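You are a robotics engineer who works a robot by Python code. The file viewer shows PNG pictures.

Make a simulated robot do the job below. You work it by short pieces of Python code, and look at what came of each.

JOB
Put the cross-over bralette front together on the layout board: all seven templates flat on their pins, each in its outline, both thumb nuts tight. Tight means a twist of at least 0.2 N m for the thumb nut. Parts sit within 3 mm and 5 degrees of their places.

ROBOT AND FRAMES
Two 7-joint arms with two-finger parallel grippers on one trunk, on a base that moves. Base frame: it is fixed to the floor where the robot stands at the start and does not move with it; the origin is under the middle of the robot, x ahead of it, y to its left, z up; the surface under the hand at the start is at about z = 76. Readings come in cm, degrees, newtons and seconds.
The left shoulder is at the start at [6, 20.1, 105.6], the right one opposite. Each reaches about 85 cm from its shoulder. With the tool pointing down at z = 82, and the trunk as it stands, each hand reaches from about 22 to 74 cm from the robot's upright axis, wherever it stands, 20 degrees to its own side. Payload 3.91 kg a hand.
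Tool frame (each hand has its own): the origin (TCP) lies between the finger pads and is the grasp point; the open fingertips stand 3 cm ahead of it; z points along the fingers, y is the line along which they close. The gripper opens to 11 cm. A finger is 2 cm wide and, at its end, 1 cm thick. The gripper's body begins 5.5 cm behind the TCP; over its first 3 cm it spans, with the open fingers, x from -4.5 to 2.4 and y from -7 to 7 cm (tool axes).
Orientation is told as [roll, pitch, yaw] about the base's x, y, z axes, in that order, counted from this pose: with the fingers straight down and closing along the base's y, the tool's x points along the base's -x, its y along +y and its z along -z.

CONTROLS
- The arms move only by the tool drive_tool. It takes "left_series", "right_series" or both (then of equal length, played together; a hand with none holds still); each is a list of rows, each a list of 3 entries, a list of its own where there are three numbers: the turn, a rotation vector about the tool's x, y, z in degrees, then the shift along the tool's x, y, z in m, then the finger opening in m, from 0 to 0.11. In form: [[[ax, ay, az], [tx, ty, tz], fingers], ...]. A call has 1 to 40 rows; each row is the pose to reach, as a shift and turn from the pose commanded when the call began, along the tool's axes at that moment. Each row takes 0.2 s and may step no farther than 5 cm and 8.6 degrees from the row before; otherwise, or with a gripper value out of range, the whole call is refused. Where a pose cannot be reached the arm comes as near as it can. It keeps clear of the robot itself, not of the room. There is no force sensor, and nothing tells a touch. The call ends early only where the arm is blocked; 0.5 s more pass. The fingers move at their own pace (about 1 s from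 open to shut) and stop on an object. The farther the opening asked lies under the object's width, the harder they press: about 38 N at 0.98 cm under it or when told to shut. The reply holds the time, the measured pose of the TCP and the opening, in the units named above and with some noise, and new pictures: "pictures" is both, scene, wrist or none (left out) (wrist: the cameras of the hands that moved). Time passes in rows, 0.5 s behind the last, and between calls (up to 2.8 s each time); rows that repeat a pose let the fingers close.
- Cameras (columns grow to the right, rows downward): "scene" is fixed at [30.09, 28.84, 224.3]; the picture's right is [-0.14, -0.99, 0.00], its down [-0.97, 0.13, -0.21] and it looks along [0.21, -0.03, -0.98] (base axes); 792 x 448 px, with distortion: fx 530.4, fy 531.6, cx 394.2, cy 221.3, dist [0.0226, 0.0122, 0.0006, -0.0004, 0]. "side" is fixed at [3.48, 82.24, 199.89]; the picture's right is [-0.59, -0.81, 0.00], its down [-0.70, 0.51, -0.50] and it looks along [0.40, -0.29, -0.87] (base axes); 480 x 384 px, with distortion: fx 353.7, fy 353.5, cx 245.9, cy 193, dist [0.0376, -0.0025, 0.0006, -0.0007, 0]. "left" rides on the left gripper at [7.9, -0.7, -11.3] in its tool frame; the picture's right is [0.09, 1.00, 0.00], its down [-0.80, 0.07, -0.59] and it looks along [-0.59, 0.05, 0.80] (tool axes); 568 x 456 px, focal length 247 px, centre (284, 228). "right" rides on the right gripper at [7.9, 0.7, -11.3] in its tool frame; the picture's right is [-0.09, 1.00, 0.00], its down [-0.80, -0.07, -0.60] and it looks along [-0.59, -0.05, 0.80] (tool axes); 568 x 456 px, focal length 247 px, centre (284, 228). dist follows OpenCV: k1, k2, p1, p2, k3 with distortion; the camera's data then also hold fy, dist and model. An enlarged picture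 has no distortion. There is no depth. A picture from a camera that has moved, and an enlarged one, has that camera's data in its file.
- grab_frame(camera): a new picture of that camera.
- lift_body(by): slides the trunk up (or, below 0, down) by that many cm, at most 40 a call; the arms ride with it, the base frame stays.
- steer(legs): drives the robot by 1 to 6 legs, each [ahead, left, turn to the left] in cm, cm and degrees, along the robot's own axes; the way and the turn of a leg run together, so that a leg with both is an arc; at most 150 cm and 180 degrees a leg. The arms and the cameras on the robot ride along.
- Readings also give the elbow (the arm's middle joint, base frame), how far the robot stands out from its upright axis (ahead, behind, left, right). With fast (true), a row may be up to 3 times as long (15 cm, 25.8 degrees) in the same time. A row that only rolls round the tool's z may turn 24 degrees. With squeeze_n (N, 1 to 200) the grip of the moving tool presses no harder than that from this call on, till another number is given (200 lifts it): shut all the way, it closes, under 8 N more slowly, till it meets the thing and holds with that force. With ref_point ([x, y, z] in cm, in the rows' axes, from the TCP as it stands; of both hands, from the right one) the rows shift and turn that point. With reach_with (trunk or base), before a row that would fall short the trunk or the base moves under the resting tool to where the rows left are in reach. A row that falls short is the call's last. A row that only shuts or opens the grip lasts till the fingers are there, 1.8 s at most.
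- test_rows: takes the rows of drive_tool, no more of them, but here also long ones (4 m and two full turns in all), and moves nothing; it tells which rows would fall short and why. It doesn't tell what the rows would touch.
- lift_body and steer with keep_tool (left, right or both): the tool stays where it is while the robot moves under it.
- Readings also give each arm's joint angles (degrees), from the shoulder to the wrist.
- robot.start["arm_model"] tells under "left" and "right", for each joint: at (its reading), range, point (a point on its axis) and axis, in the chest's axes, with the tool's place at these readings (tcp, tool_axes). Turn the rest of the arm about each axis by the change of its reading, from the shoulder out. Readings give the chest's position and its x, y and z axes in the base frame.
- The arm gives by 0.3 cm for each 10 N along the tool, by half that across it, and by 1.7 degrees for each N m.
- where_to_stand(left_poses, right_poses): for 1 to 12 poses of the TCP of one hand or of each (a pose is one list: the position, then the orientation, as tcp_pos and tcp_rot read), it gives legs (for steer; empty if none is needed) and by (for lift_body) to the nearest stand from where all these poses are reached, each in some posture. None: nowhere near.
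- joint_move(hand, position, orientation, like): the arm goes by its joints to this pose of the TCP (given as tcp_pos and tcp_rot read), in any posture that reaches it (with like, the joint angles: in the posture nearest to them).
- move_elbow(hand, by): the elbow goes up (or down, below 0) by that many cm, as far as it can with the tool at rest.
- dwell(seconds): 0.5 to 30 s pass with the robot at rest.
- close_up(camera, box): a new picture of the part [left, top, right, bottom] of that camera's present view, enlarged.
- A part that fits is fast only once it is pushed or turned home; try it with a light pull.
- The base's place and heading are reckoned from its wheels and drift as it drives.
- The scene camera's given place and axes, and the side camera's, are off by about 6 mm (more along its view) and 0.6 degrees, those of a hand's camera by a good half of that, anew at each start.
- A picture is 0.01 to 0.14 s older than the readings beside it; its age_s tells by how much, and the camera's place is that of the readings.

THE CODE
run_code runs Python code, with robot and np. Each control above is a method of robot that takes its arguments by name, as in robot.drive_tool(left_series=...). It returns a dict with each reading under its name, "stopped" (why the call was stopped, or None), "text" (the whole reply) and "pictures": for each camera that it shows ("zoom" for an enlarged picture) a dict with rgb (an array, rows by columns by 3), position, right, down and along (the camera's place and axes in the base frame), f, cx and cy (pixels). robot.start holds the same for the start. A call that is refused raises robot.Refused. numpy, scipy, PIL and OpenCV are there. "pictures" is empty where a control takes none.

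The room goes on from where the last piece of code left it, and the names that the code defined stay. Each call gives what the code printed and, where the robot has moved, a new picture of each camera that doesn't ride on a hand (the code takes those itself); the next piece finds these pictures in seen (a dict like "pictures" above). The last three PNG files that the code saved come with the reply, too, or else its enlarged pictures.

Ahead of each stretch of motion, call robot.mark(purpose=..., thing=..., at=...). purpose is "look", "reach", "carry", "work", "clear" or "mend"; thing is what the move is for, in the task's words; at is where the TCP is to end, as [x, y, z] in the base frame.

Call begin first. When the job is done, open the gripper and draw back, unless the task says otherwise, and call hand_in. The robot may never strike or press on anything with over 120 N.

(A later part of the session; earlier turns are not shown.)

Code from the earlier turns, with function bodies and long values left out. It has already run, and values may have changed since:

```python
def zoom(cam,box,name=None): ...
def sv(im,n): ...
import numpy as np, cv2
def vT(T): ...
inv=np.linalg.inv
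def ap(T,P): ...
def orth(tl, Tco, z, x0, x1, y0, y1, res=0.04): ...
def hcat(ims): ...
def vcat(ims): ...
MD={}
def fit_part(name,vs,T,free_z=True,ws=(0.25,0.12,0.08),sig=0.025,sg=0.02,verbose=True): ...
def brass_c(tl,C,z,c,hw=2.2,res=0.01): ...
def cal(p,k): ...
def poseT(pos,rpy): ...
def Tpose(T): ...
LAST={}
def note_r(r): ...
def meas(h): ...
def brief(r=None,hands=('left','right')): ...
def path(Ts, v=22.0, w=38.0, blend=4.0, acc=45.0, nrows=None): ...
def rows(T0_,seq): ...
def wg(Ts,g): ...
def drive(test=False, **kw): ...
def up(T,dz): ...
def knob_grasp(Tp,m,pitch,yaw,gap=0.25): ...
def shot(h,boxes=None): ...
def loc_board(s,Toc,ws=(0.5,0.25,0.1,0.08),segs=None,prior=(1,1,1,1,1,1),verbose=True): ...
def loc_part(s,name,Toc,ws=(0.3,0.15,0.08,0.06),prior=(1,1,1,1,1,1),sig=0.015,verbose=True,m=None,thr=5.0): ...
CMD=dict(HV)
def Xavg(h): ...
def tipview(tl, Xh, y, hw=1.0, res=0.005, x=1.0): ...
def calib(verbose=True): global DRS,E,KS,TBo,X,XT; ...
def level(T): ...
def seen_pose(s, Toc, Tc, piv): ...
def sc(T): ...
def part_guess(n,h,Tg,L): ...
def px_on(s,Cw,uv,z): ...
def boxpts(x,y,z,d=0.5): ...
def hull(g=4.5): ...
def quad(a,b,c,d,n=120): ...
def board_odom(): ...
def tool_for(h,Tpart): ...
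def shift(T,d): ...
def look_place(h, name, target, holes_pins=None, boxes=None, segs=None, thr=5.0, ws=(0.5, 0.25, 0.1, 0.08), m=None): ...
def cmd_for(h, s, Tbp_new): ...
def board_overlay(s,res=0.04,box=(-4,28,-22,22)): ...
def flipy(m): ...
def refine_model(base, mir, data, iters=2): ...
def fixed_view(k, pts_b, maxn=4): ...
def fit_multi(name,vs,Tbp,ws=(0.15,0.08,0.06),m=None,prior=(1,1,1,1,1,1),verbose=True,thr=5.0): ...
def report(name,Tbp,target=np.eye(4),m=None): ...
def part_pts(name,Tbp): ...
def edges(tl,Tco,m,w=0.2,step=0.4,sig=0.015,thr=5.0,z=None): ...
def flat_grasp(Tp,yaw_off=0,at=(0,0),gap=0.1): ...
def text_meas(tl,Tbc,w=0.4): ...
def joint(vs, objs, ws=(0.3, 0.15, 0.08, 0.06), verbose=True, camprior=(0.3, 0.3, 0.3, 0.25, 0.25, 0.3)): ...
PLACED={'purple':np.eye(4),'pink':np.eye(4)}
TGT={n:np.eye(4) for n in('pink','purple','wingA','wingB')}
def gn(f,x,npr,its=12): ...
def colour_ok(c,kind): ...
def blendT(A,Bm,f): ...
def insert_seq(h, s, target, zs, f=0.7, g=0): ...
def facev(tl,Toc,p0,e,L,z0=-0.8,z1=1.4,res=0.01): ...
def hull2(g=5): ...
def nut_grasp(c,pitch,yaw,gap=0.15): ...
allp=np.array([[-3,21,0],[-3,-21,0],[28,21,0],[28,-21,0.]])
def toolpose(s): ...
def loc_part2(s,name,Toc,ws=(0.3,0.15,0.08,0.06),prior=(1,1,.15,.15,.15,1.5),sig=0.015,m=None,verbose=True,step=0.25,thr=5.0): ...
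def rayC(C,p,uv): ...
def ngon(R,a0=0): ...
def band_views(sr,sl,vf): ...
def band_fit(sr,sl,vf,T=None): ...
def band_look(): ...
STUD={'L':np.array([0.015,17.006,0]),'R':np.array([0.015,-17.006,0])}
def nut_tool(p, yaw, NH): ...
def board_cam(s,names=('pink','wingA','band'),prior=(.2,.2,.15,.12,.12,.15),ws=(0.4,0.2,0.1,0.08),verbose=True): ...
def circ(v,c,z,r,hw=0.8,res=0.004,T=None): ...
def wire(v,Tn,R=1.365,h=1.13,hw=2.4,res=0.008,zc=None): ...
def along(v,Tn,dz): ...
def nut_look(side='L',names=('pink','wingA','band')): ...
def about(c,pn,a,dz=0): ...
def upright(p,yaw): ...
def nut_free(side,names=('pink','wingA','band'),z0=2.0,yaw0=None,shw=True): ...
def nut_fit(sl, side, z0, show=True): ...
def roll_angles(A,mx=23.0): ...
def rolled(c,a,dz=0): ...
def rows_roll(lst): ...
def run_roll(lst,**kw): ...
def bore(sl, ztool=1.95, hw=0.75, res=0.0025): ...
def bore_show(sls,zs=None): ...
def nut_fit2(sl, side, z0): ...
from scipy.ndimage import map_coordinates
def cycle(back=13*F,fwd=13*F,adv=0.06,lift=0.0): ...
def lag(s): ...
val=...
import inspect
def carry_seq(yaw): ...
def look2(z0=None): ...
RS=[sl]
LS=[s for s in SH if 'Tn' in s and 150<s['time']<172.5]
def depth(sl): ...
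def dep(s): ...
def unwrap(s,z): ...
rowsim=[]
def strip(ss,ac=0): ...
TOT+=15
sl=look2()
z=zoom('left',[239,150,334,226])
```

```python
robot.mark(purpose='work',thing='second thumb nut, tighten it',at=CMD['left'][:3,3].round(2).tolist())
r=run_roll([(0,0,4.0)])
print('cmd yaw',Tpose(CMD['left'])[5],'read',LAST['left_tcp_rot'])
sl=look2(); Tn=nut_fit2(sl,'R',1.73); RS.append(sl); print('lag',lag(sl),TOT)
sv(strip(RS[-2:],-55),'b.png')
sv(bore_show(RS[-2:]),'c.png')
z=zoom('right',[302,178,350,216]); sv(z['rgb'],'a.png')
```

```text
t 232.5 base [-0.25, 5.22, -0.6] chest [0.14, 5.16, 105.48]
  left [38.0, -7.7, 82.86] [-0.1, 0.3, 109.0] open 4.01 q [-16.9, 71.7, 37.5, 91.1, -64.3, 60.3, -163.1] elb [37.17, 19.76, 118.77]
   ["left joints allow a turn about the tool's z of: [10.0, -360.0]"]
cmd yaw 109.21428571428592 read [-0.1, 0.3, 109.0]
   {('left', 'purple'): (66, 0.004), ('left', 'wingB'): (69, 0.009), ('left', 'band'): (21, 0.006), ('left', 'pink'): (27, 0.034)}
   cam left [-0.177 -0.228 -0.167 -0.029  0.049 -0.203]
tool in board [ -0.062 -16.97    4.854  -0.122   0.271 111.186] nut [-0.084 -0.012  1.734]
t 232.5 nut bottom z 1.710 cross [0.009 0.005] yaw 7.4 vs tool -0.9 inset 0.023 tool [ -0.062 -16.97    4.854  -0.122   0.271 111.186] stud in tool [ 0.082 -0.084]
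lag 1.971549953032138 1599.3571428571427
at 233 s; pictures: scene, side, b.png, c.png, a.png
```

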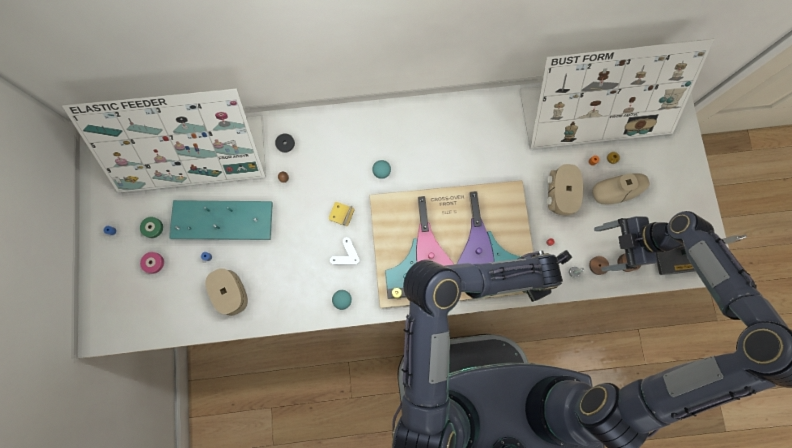

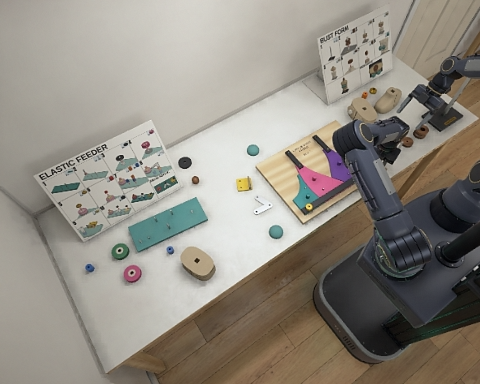

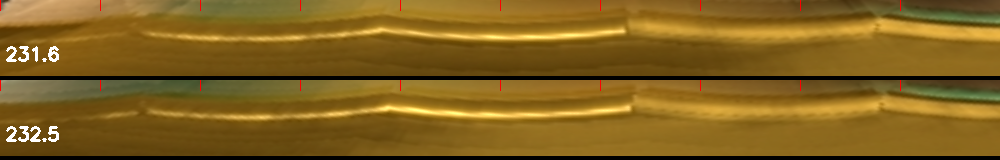

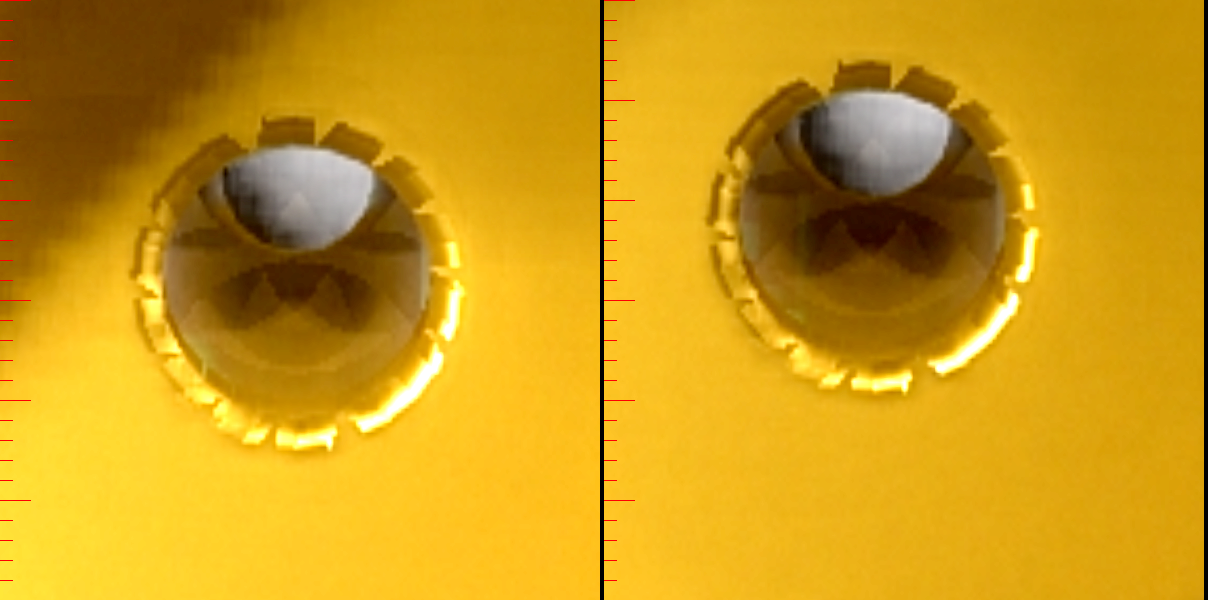

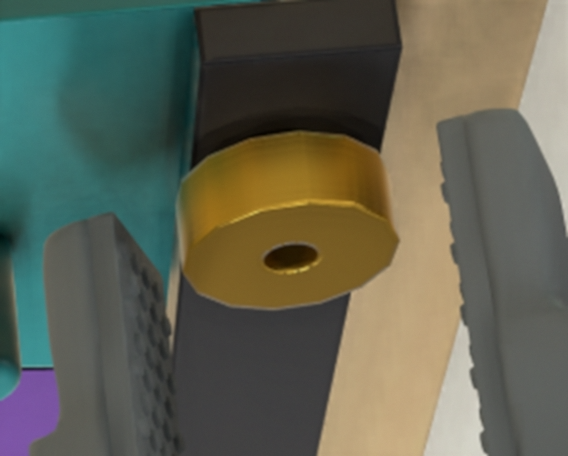

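```python
robot.mark(purpose='work',thing='second thumb nut, tighten it',at=CMD['left'][:3,3].round(2).tolist())
back=90; fwd=80
lst=[(a,0,4.0) for a in roll_angles(-back,24)]+[(-back,0,0)]+[(a-back,0.02*a/fwd,0) for a in roll_angles(fwd,24)]
r=run_roll(lst,squeeze_n=28); TOT+=fwd
print('cmd yaw',Tpose(CMD['left'])[5],'read',LAST['left_tcp_rot'])
sl=look2(); Tn=nut_fit2(sl,'R',1.73); RS.append(sl); print('lag',lag(sl),TOT)
sv(strip(RS[-2:],-55),'b.png')
sv(bore_show(RS[-2:]),'c.png')
z=zoom('left',[239,150,334,226]); sv(z['rgb'],'a.png')
for s in RS[-4:]: print(s['time'],np.hypot(*(s['Tbc'][:2,3]-STUD['R'][:2]))/(s['Tbc'][2,3]-2.6))
```

```text
t 236.9 base [-0.24, 5.22, -0.6] chest [0.21, 5.18, 105.47]
  left [38.2, -7.6, 82.93] [-0.1, -0.2, 119.3] open 2.58 q [-17.7, 71.4, 36.4, 90.7, -63.2, 60.1, -153.3] elb [36.94, 19.4, 119.07]
   ["left joints allow a turn about the tool's z of: [20.0, -360.0]"]
cmd yaw 119.21428571428591 read [-0.1, -0.2, 119.3]
   {('left', 'purple'): (78, 0.004), ('left', 'wingB'): (71, 0.013), ('left', 'band'): (20, 0.035), ('left', 'pink'): (42, 0.024)}
   cam left [-0.032 -0.243 -0.121  0.018  0.066 -0.217]
tool in board [  0.007 -16.933   4.776  -0.24   -0.175 121.525] nut [-0.01   0.056  1.655]
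t 236.9 nut bottom z 1.707 cross [0.024 0.019] yaw 13.1 vs tool -5.6 inset 0.025 tool [  0.007 -16.933   4.776  -0.24   -0.175 121.525] stud in tool [0.111 0.018]
lag 2.310684725946942 1679.3571428571427
230.7 0.5753901338374453
231.6 0.5739518213641321
232.5 0.5668497737345775
236.9 0.578995473951621
at 237 s; pictures: scene, side, b.png, c.png, a.png
```

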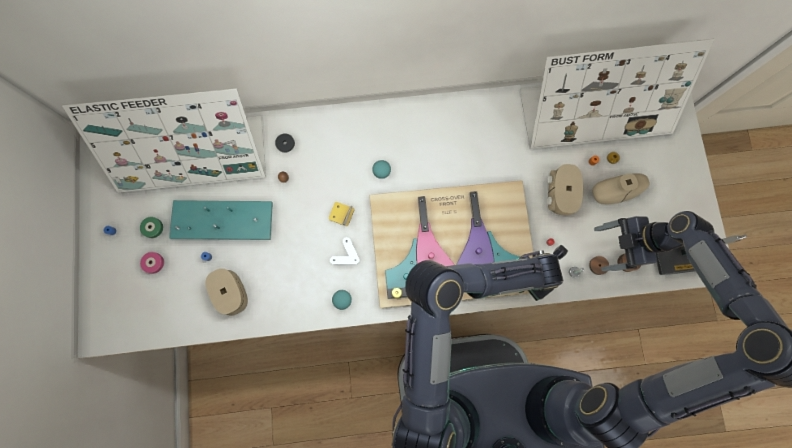

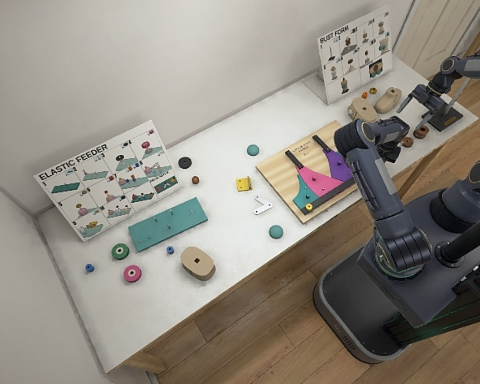

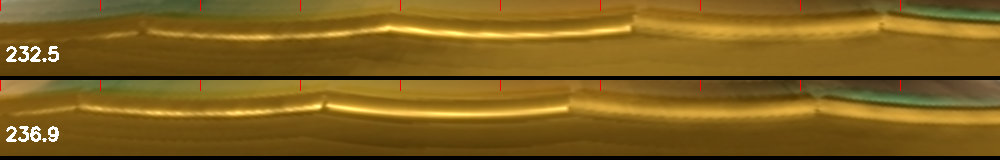

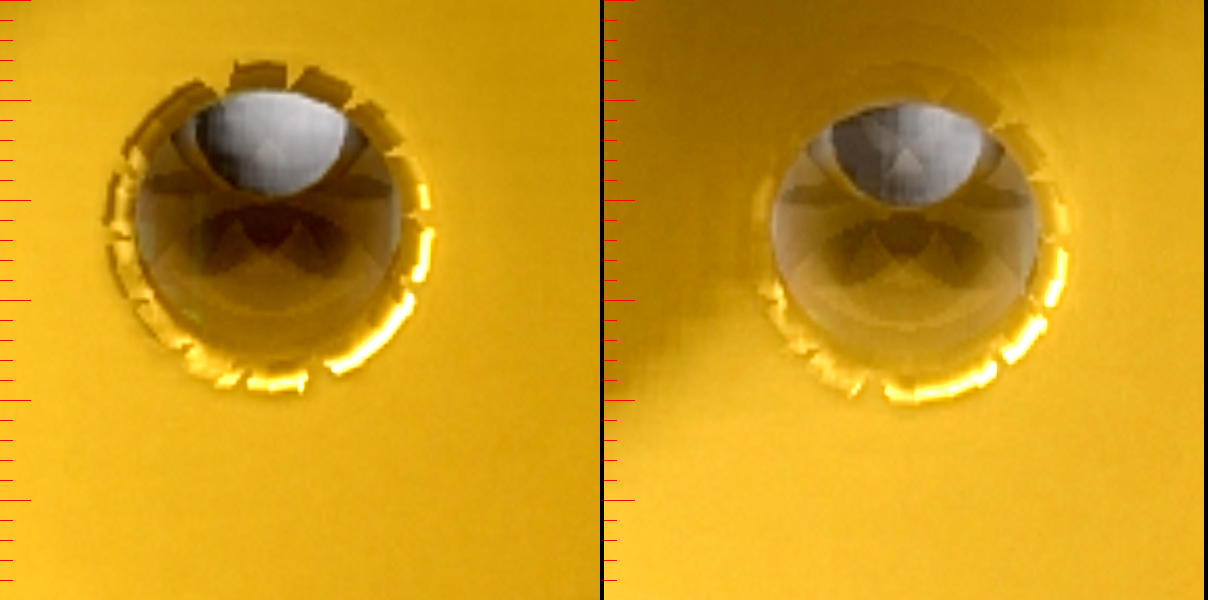

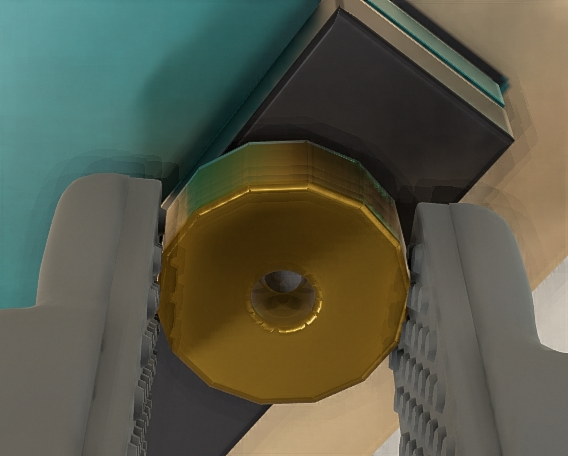

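```python
T0=CMD['left']; p0=T0[:3,3]
P=[T0,up(T0,7.0),poseT([38,6,96],[0,0,119.2+45]),poseT([38,24,99],[0,0,119.2+100]),poseT([38,42,100],[0,0,119.2+150])]
Ts=path(P,v=22,w=40,blend=4.0)
seq=wg([T0],5.0)+wg(Ts,6.0)
print(len(seq)); drive(test=True,left=(T0,seq))
print([Tpose(T).round(1).tolist() for T in Ts])
```

```text
24
24 rows: every row is in reach
[[38.2, -7.5, 83.5, 0.0, 0.0, 119.2], [38.2, -7.5, 86.1, 0.0, 0.0, 119.2], [38.2, -6.6, 89.1, 0.0, 0.0, 119.2], [38.2, -5.1, 90.7, 0.0, 0.0, 127.0], [38.1, -2.8, 91.9, 0.0, 0.0, 134.9], [38.1, -0.5, 93.0, 0.0, 0.0, 142.7], [38.1, 1.9, 94.1, 0.0, 0.0, 150.5], [38.0, 4.3, 95.1, 0.0, 0.0, 158.3], [38.0, 6.7, 95.9, 0.0, 0.0, 166.1], [38.0, 9.2, 96.5, 0.0, 0.0, 174.0], [38.0, 11.8, 97.0, 0.0, 0.0, -178.2], [38.0, 14.3, 97.4, 0.0, 0.0, -170.4], [38.0, 16.9, 97.8, 0.0, 0.0, -162.6], [38.0, 19.4, 98.2, 0.0, 0.0, -154.7], [38.0, 22.0, 98.6, 0.0, 0.0, -146.9], [38.0, 24.6, 99.0, 0.0, 0.0, -139.1], [38.0, 27.4, 99.2, 0.0, 0.0, -131.3], [38.0, 30.2, 99.3, 0.0, 0.0, -123.5], [38.0, 33.0, 99.5, 0.0, 0.0, -115.7], [38.0, 35.9, 99.7, 0.0, 0.0, -107.9], [38.0, 38.7, 99.8, 0.0, 0.0, -100.0], [38.0, 41.1, 100.0, 0.0, 0.0, -93.2], [38.0, 42.0, 100.0, 0.0, 0.0, -90.8]]
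at 237 s; pictures: scene, side
```

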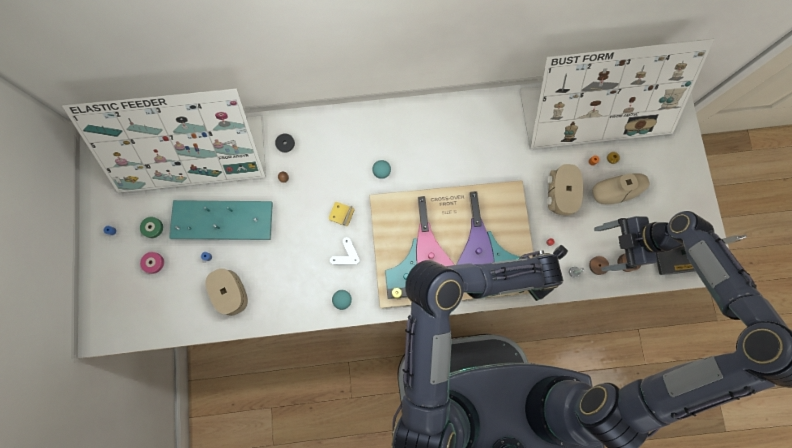

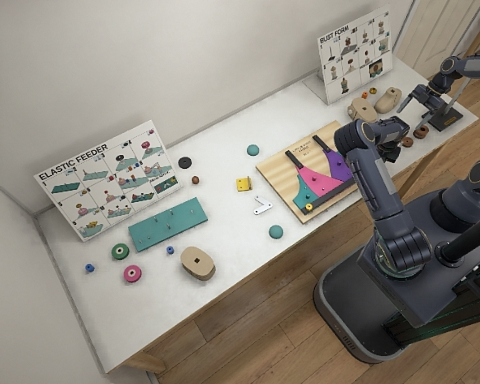

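```python
robot.mark(purpose='clear',thing='second thumb nut',at=[38,42,100])
r=run_roll([(0,0,4.5)],squeeze_n=200)
sl=look2(); RS.append(sl); print('lag',lag(sl))
sv(strip(RS[-2:],-55),'b.png')
assert LAST['left_opening']>4.2
T0=CMD['left']
r=drive(left=(T0,wg(Ts[:2],4.5)+wg(Ts[2:],8.0))); CMD['left']=Ts[-1]
z=zoom('scene',[355,170,555,320]); sv(z['rgb'],'a.png')
z=zoom('side',[245,110,395,230]); sv(z['rgb'],'c.png')
```

```text
t 238.3 base [-0.24, 5.22, -0.6] chest [0.2, 5.17, 105.48]
  left [38.15, -7.61, 82.94] [-0.1, -0.3, 119.3] open 4.49 q [-17.7, 71.4, 36.4, 90.7, -63.2, 60.1, -153.3] elb [36.94, 19.4, 119.07]
   ["left joints allow a turn about the tool's z of: [20.0, -360.0]"]
   {('left', 'purple'): (77, 0.004), ('left', 'wingB'): (71, 0.013), ('left', 'band'): (23, 0.005), ('left', 'pink'): (41, 0.019)}
   cam left [-0.021 -0.256 -0.128  0.021  0.089 -0.231]
tool in board [ -0.046 -16.967   4.782  -0.217  -0.255 121.545] nut [-0.066  0.025  1.662]
lag 2.3311838435309085
t 243.9 base [-0.24, 5.22, -0.6] chest [0.07, 5.33, 105.61]
  left [38.07, 41.81, 100.14] [0.0, 0.0, -91.0] open 7.97 q [32.4, 8.9, 14.9, 106.9, -24.6, 60.3, -96.5] elb [10.73, 39.43, 135.93]
at 244 s; pictures: scene, side, b.png, a.png, c.png
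```

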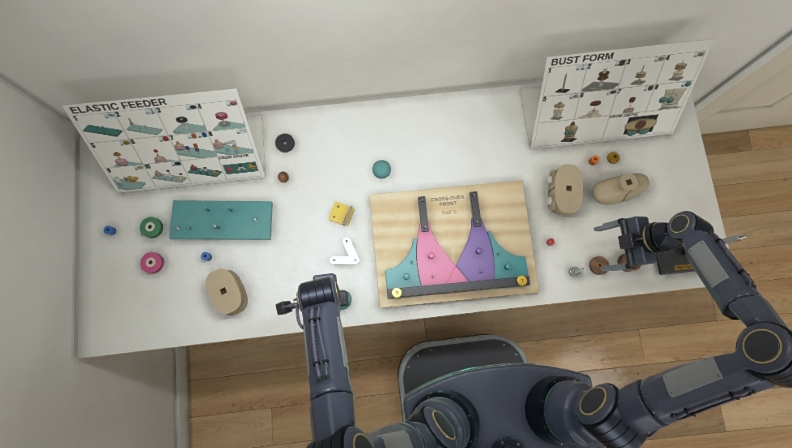

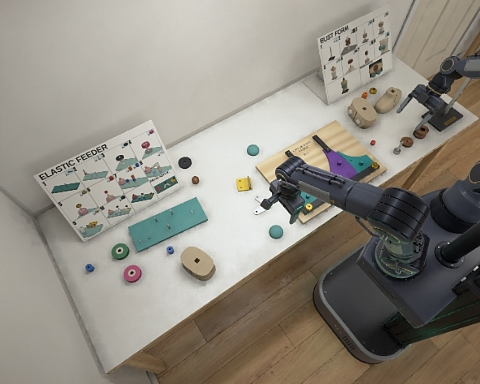

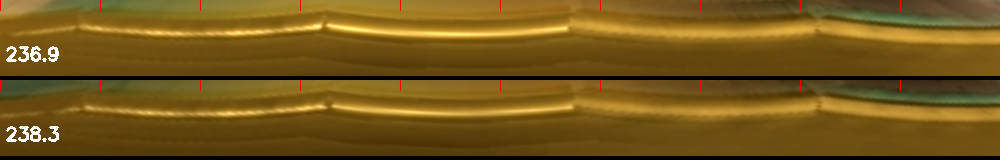

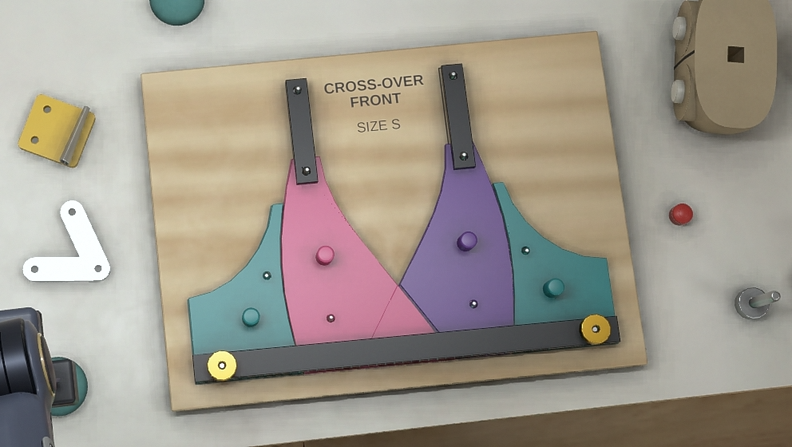

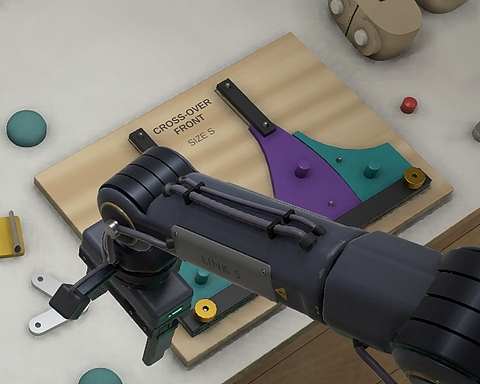

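```python
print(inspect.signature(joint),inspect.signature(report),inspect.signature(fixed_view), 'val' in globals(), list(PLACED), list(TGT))
try:
    print(val.keys() if isinstance(val,dict) else val)
except Exception as e: print(e)
a=robot.start['pictures']['scene']['rgb']; b=robot.grab_frame(camera='scene')['pictures']['scene']['rgb']
sv(vcat([a,b]),'a.png')
vs=fixed_view('scene',allp); vs['valid']=val
O,Me=joint([vs],{n:(PLACED[n],np.array([.3,.3,.003,.01,.01,1.0])) for n in PLACED},ws=(0.4,0.25,0.15))
for n in O:
    print(n,(vT(inv(TGT[n])@O[n])).round(2) if n in TGT else vT(O[n]).round(2))
sl=shot('left',[[20,0,210,152],[189,0,379,152],[358,0,548,152],[189,125,379,277]])
sv(sl['tl'][-1]['rgb'],'b.png')
z=zoom('right',[200,150,375,290]); sv(z['rgb'],'c.png')
```

```text
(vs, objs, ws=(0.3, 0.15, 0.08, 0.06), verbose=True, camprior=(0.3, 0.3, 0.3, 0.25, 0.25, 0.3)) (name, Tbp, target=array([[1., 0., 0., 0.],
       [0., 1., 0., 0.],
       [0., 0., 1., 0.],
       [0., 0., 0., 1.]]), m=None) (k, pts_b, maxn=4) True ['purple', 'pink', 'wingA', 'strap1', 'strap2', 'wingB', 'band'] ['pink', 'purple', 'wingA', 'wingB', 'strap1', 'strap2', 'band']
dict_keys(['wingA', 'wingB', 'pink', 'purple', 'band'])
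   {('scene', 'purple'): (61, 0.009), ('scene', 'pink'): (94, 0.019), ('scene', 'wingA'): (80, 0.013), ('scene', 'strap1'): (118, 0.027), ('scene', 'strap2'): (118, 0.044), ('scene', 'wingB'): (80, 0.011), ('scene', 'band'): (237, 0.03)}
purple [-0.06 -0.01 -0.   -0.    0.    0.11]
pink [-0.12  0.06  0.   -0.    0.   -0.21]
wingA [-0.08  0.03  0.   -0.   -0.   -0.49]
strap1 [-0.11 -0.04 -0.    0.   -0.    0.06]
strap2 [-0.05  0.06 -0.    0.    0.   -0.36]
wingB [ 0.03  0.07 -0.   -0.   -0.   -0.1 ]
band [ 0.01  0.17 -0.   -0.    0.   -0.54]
at 244 s; pictures: a.png, b.png, c.png
```

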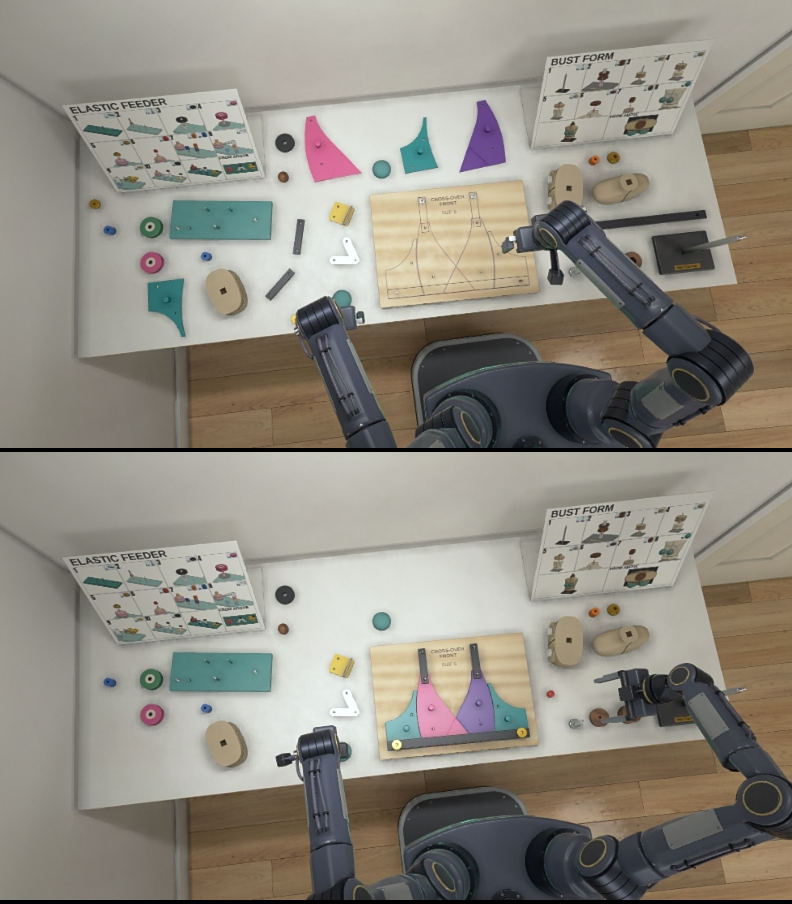

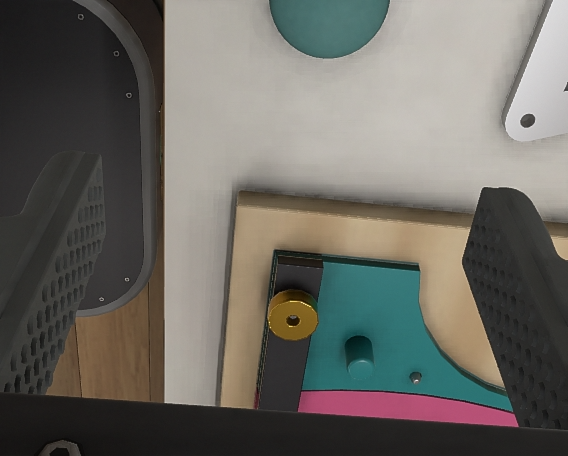

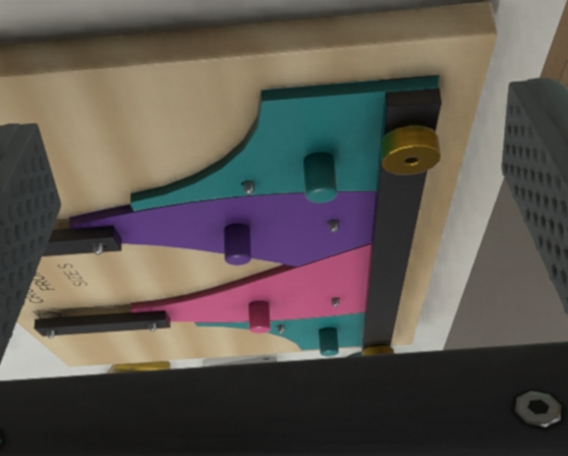

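```python
sl=shot('left',[[189,125,379,277],[239,190,334,266],[290,190,385,266],[330,150,520,302]]); sl['Tbc']=sl['Tbc0']=inv(board_odom())@toolpose(sl)@XT['left']
sr=shot('right',[[280,165,375,241],[200,165,295,241],[240,190,335,266],[100,140,290,292]]); sr['Tbc']=sr['Tbc0']=inv(board_odom())@toolpose(sr)@XT['right']
vs=fixed_view('scene',allp)
s5=RS[-1]
for v in (sl,sr,vs,s5): v['valid']=val
O,Me=joint([vs,sl,sr,s5],{n:(PLACED[n],np.array([.3,.3,.05,.3,.3,1.0])) for n in PLACED},ws=(0.4,0.25,0.15,0.08))
for n in O: print(n,(vT(inv(TGT[n])@O[n])).round(2))
def top(v,z,x0,x1,y0,y1,res):
    im=orth(v['tl'],inv(v['Tbc']),z,x0,x1,y0,y1,res); im=(255*(im/255.)**0.6).astype(np.uint8).copy()
    P=ap(TGT['band'],np.c_[MD['band']['poly'],np.zeros(len(MD['band']['poly']))])
    q=np.round(np.c_[(y1-P[:,1])/res,(x1-P[:,0])/res]*16).astype(np.int32); cv2.polylines(im,[q],True,(255,0,0),1,cv2.LINE_AA,4); return im
sv(hcat([top(sl,1.4,-3,3,15,21,0.0125),top(s5,1.4,-3,3,-21,-15,0.0125)]),'a.png')
sv(hcat([top(vs,1.4,-3,3,15,21,0.0125),top(vs,1.4,-3,3,-21,-15,0.0125)]),'b.png')
```

```text
{('left', 'lines'): (7, 0.011), ('right', 'text'): (8, 0.007), ('scene', 'purple'): (24, 0.016), ('scene', 'pink'): (72, 0.018), ('scene', 'wingA'): (71, 0.022), ('scene', 'strap1'): (112, 0.023), ('scene', 'strap2'): (78, 0.01), ('scene', 'wingB'): (74, 0.016), ('scene', 'band'): (126, 0.003), ('left', 'wingA'): (24, 0.015), ('left', 'strap1'): (15, 0.04), ('left', 'band'): (55, 0.014), ('right', 'purple'): (47, 0.007), ('right', 'pink'): (80, 0.01), ('right', 'wingA'): (63, 0.017), ('right', 'strap1'): (49, 0.019), ('right', 'strap2'): (57, 0.025), ('right', 'wingB'): (76, 0.008), ('right', 'band'): (214, 0.004), ('left', 'purple'): (38, 0.007), ('left', 'pink'): (25, 0.025), ('left', 'wingB'):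 (71, 0.016)}
   cam left [-0.088 -0.426  0.154 -0.568  0.061  0.134]
   cam right [-0.085 -0.064 -0.187  0.018  0.034  0.081]
   cam left [ 0.03  -0.21  -0.12  -0.138  0.036  0.025]
purple [-0.04  0.01  0.01  0.18  0.    0.  ]
pink [-0.08  0.09 -0.02  0.36  0.23 -0.24]
wingA [-0.1   0.05  0.04 -0.14  0.02 -0.64]
strap1 [-0.07 -0.04 -0.01 -0.22  0.17 -0.07]
strap2 [-0.05  0.07 -0.01 -0.09  0.3  -0.24]
wingB [ 0.07  0.09  0.06  0.29  0.08 -0.3 ]
band [-0.01  0.13 -0.    0.   -0.22 -0.44]
at 244 s; pictures: a.png, b.png
```

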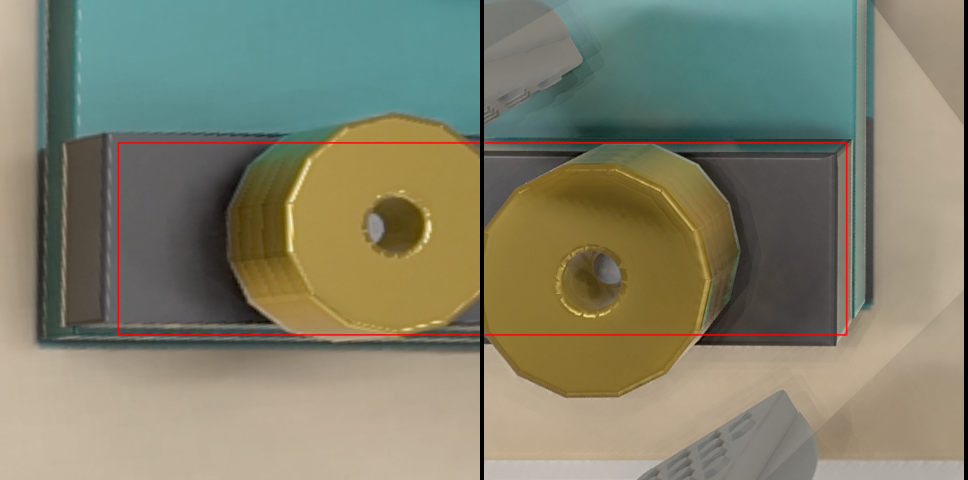

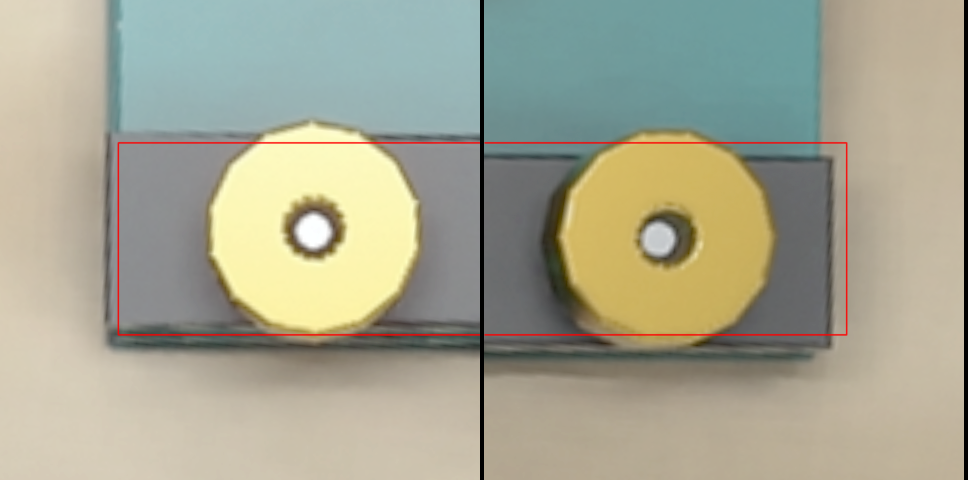

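Request:
hand_in()

```text
Handed in.
```

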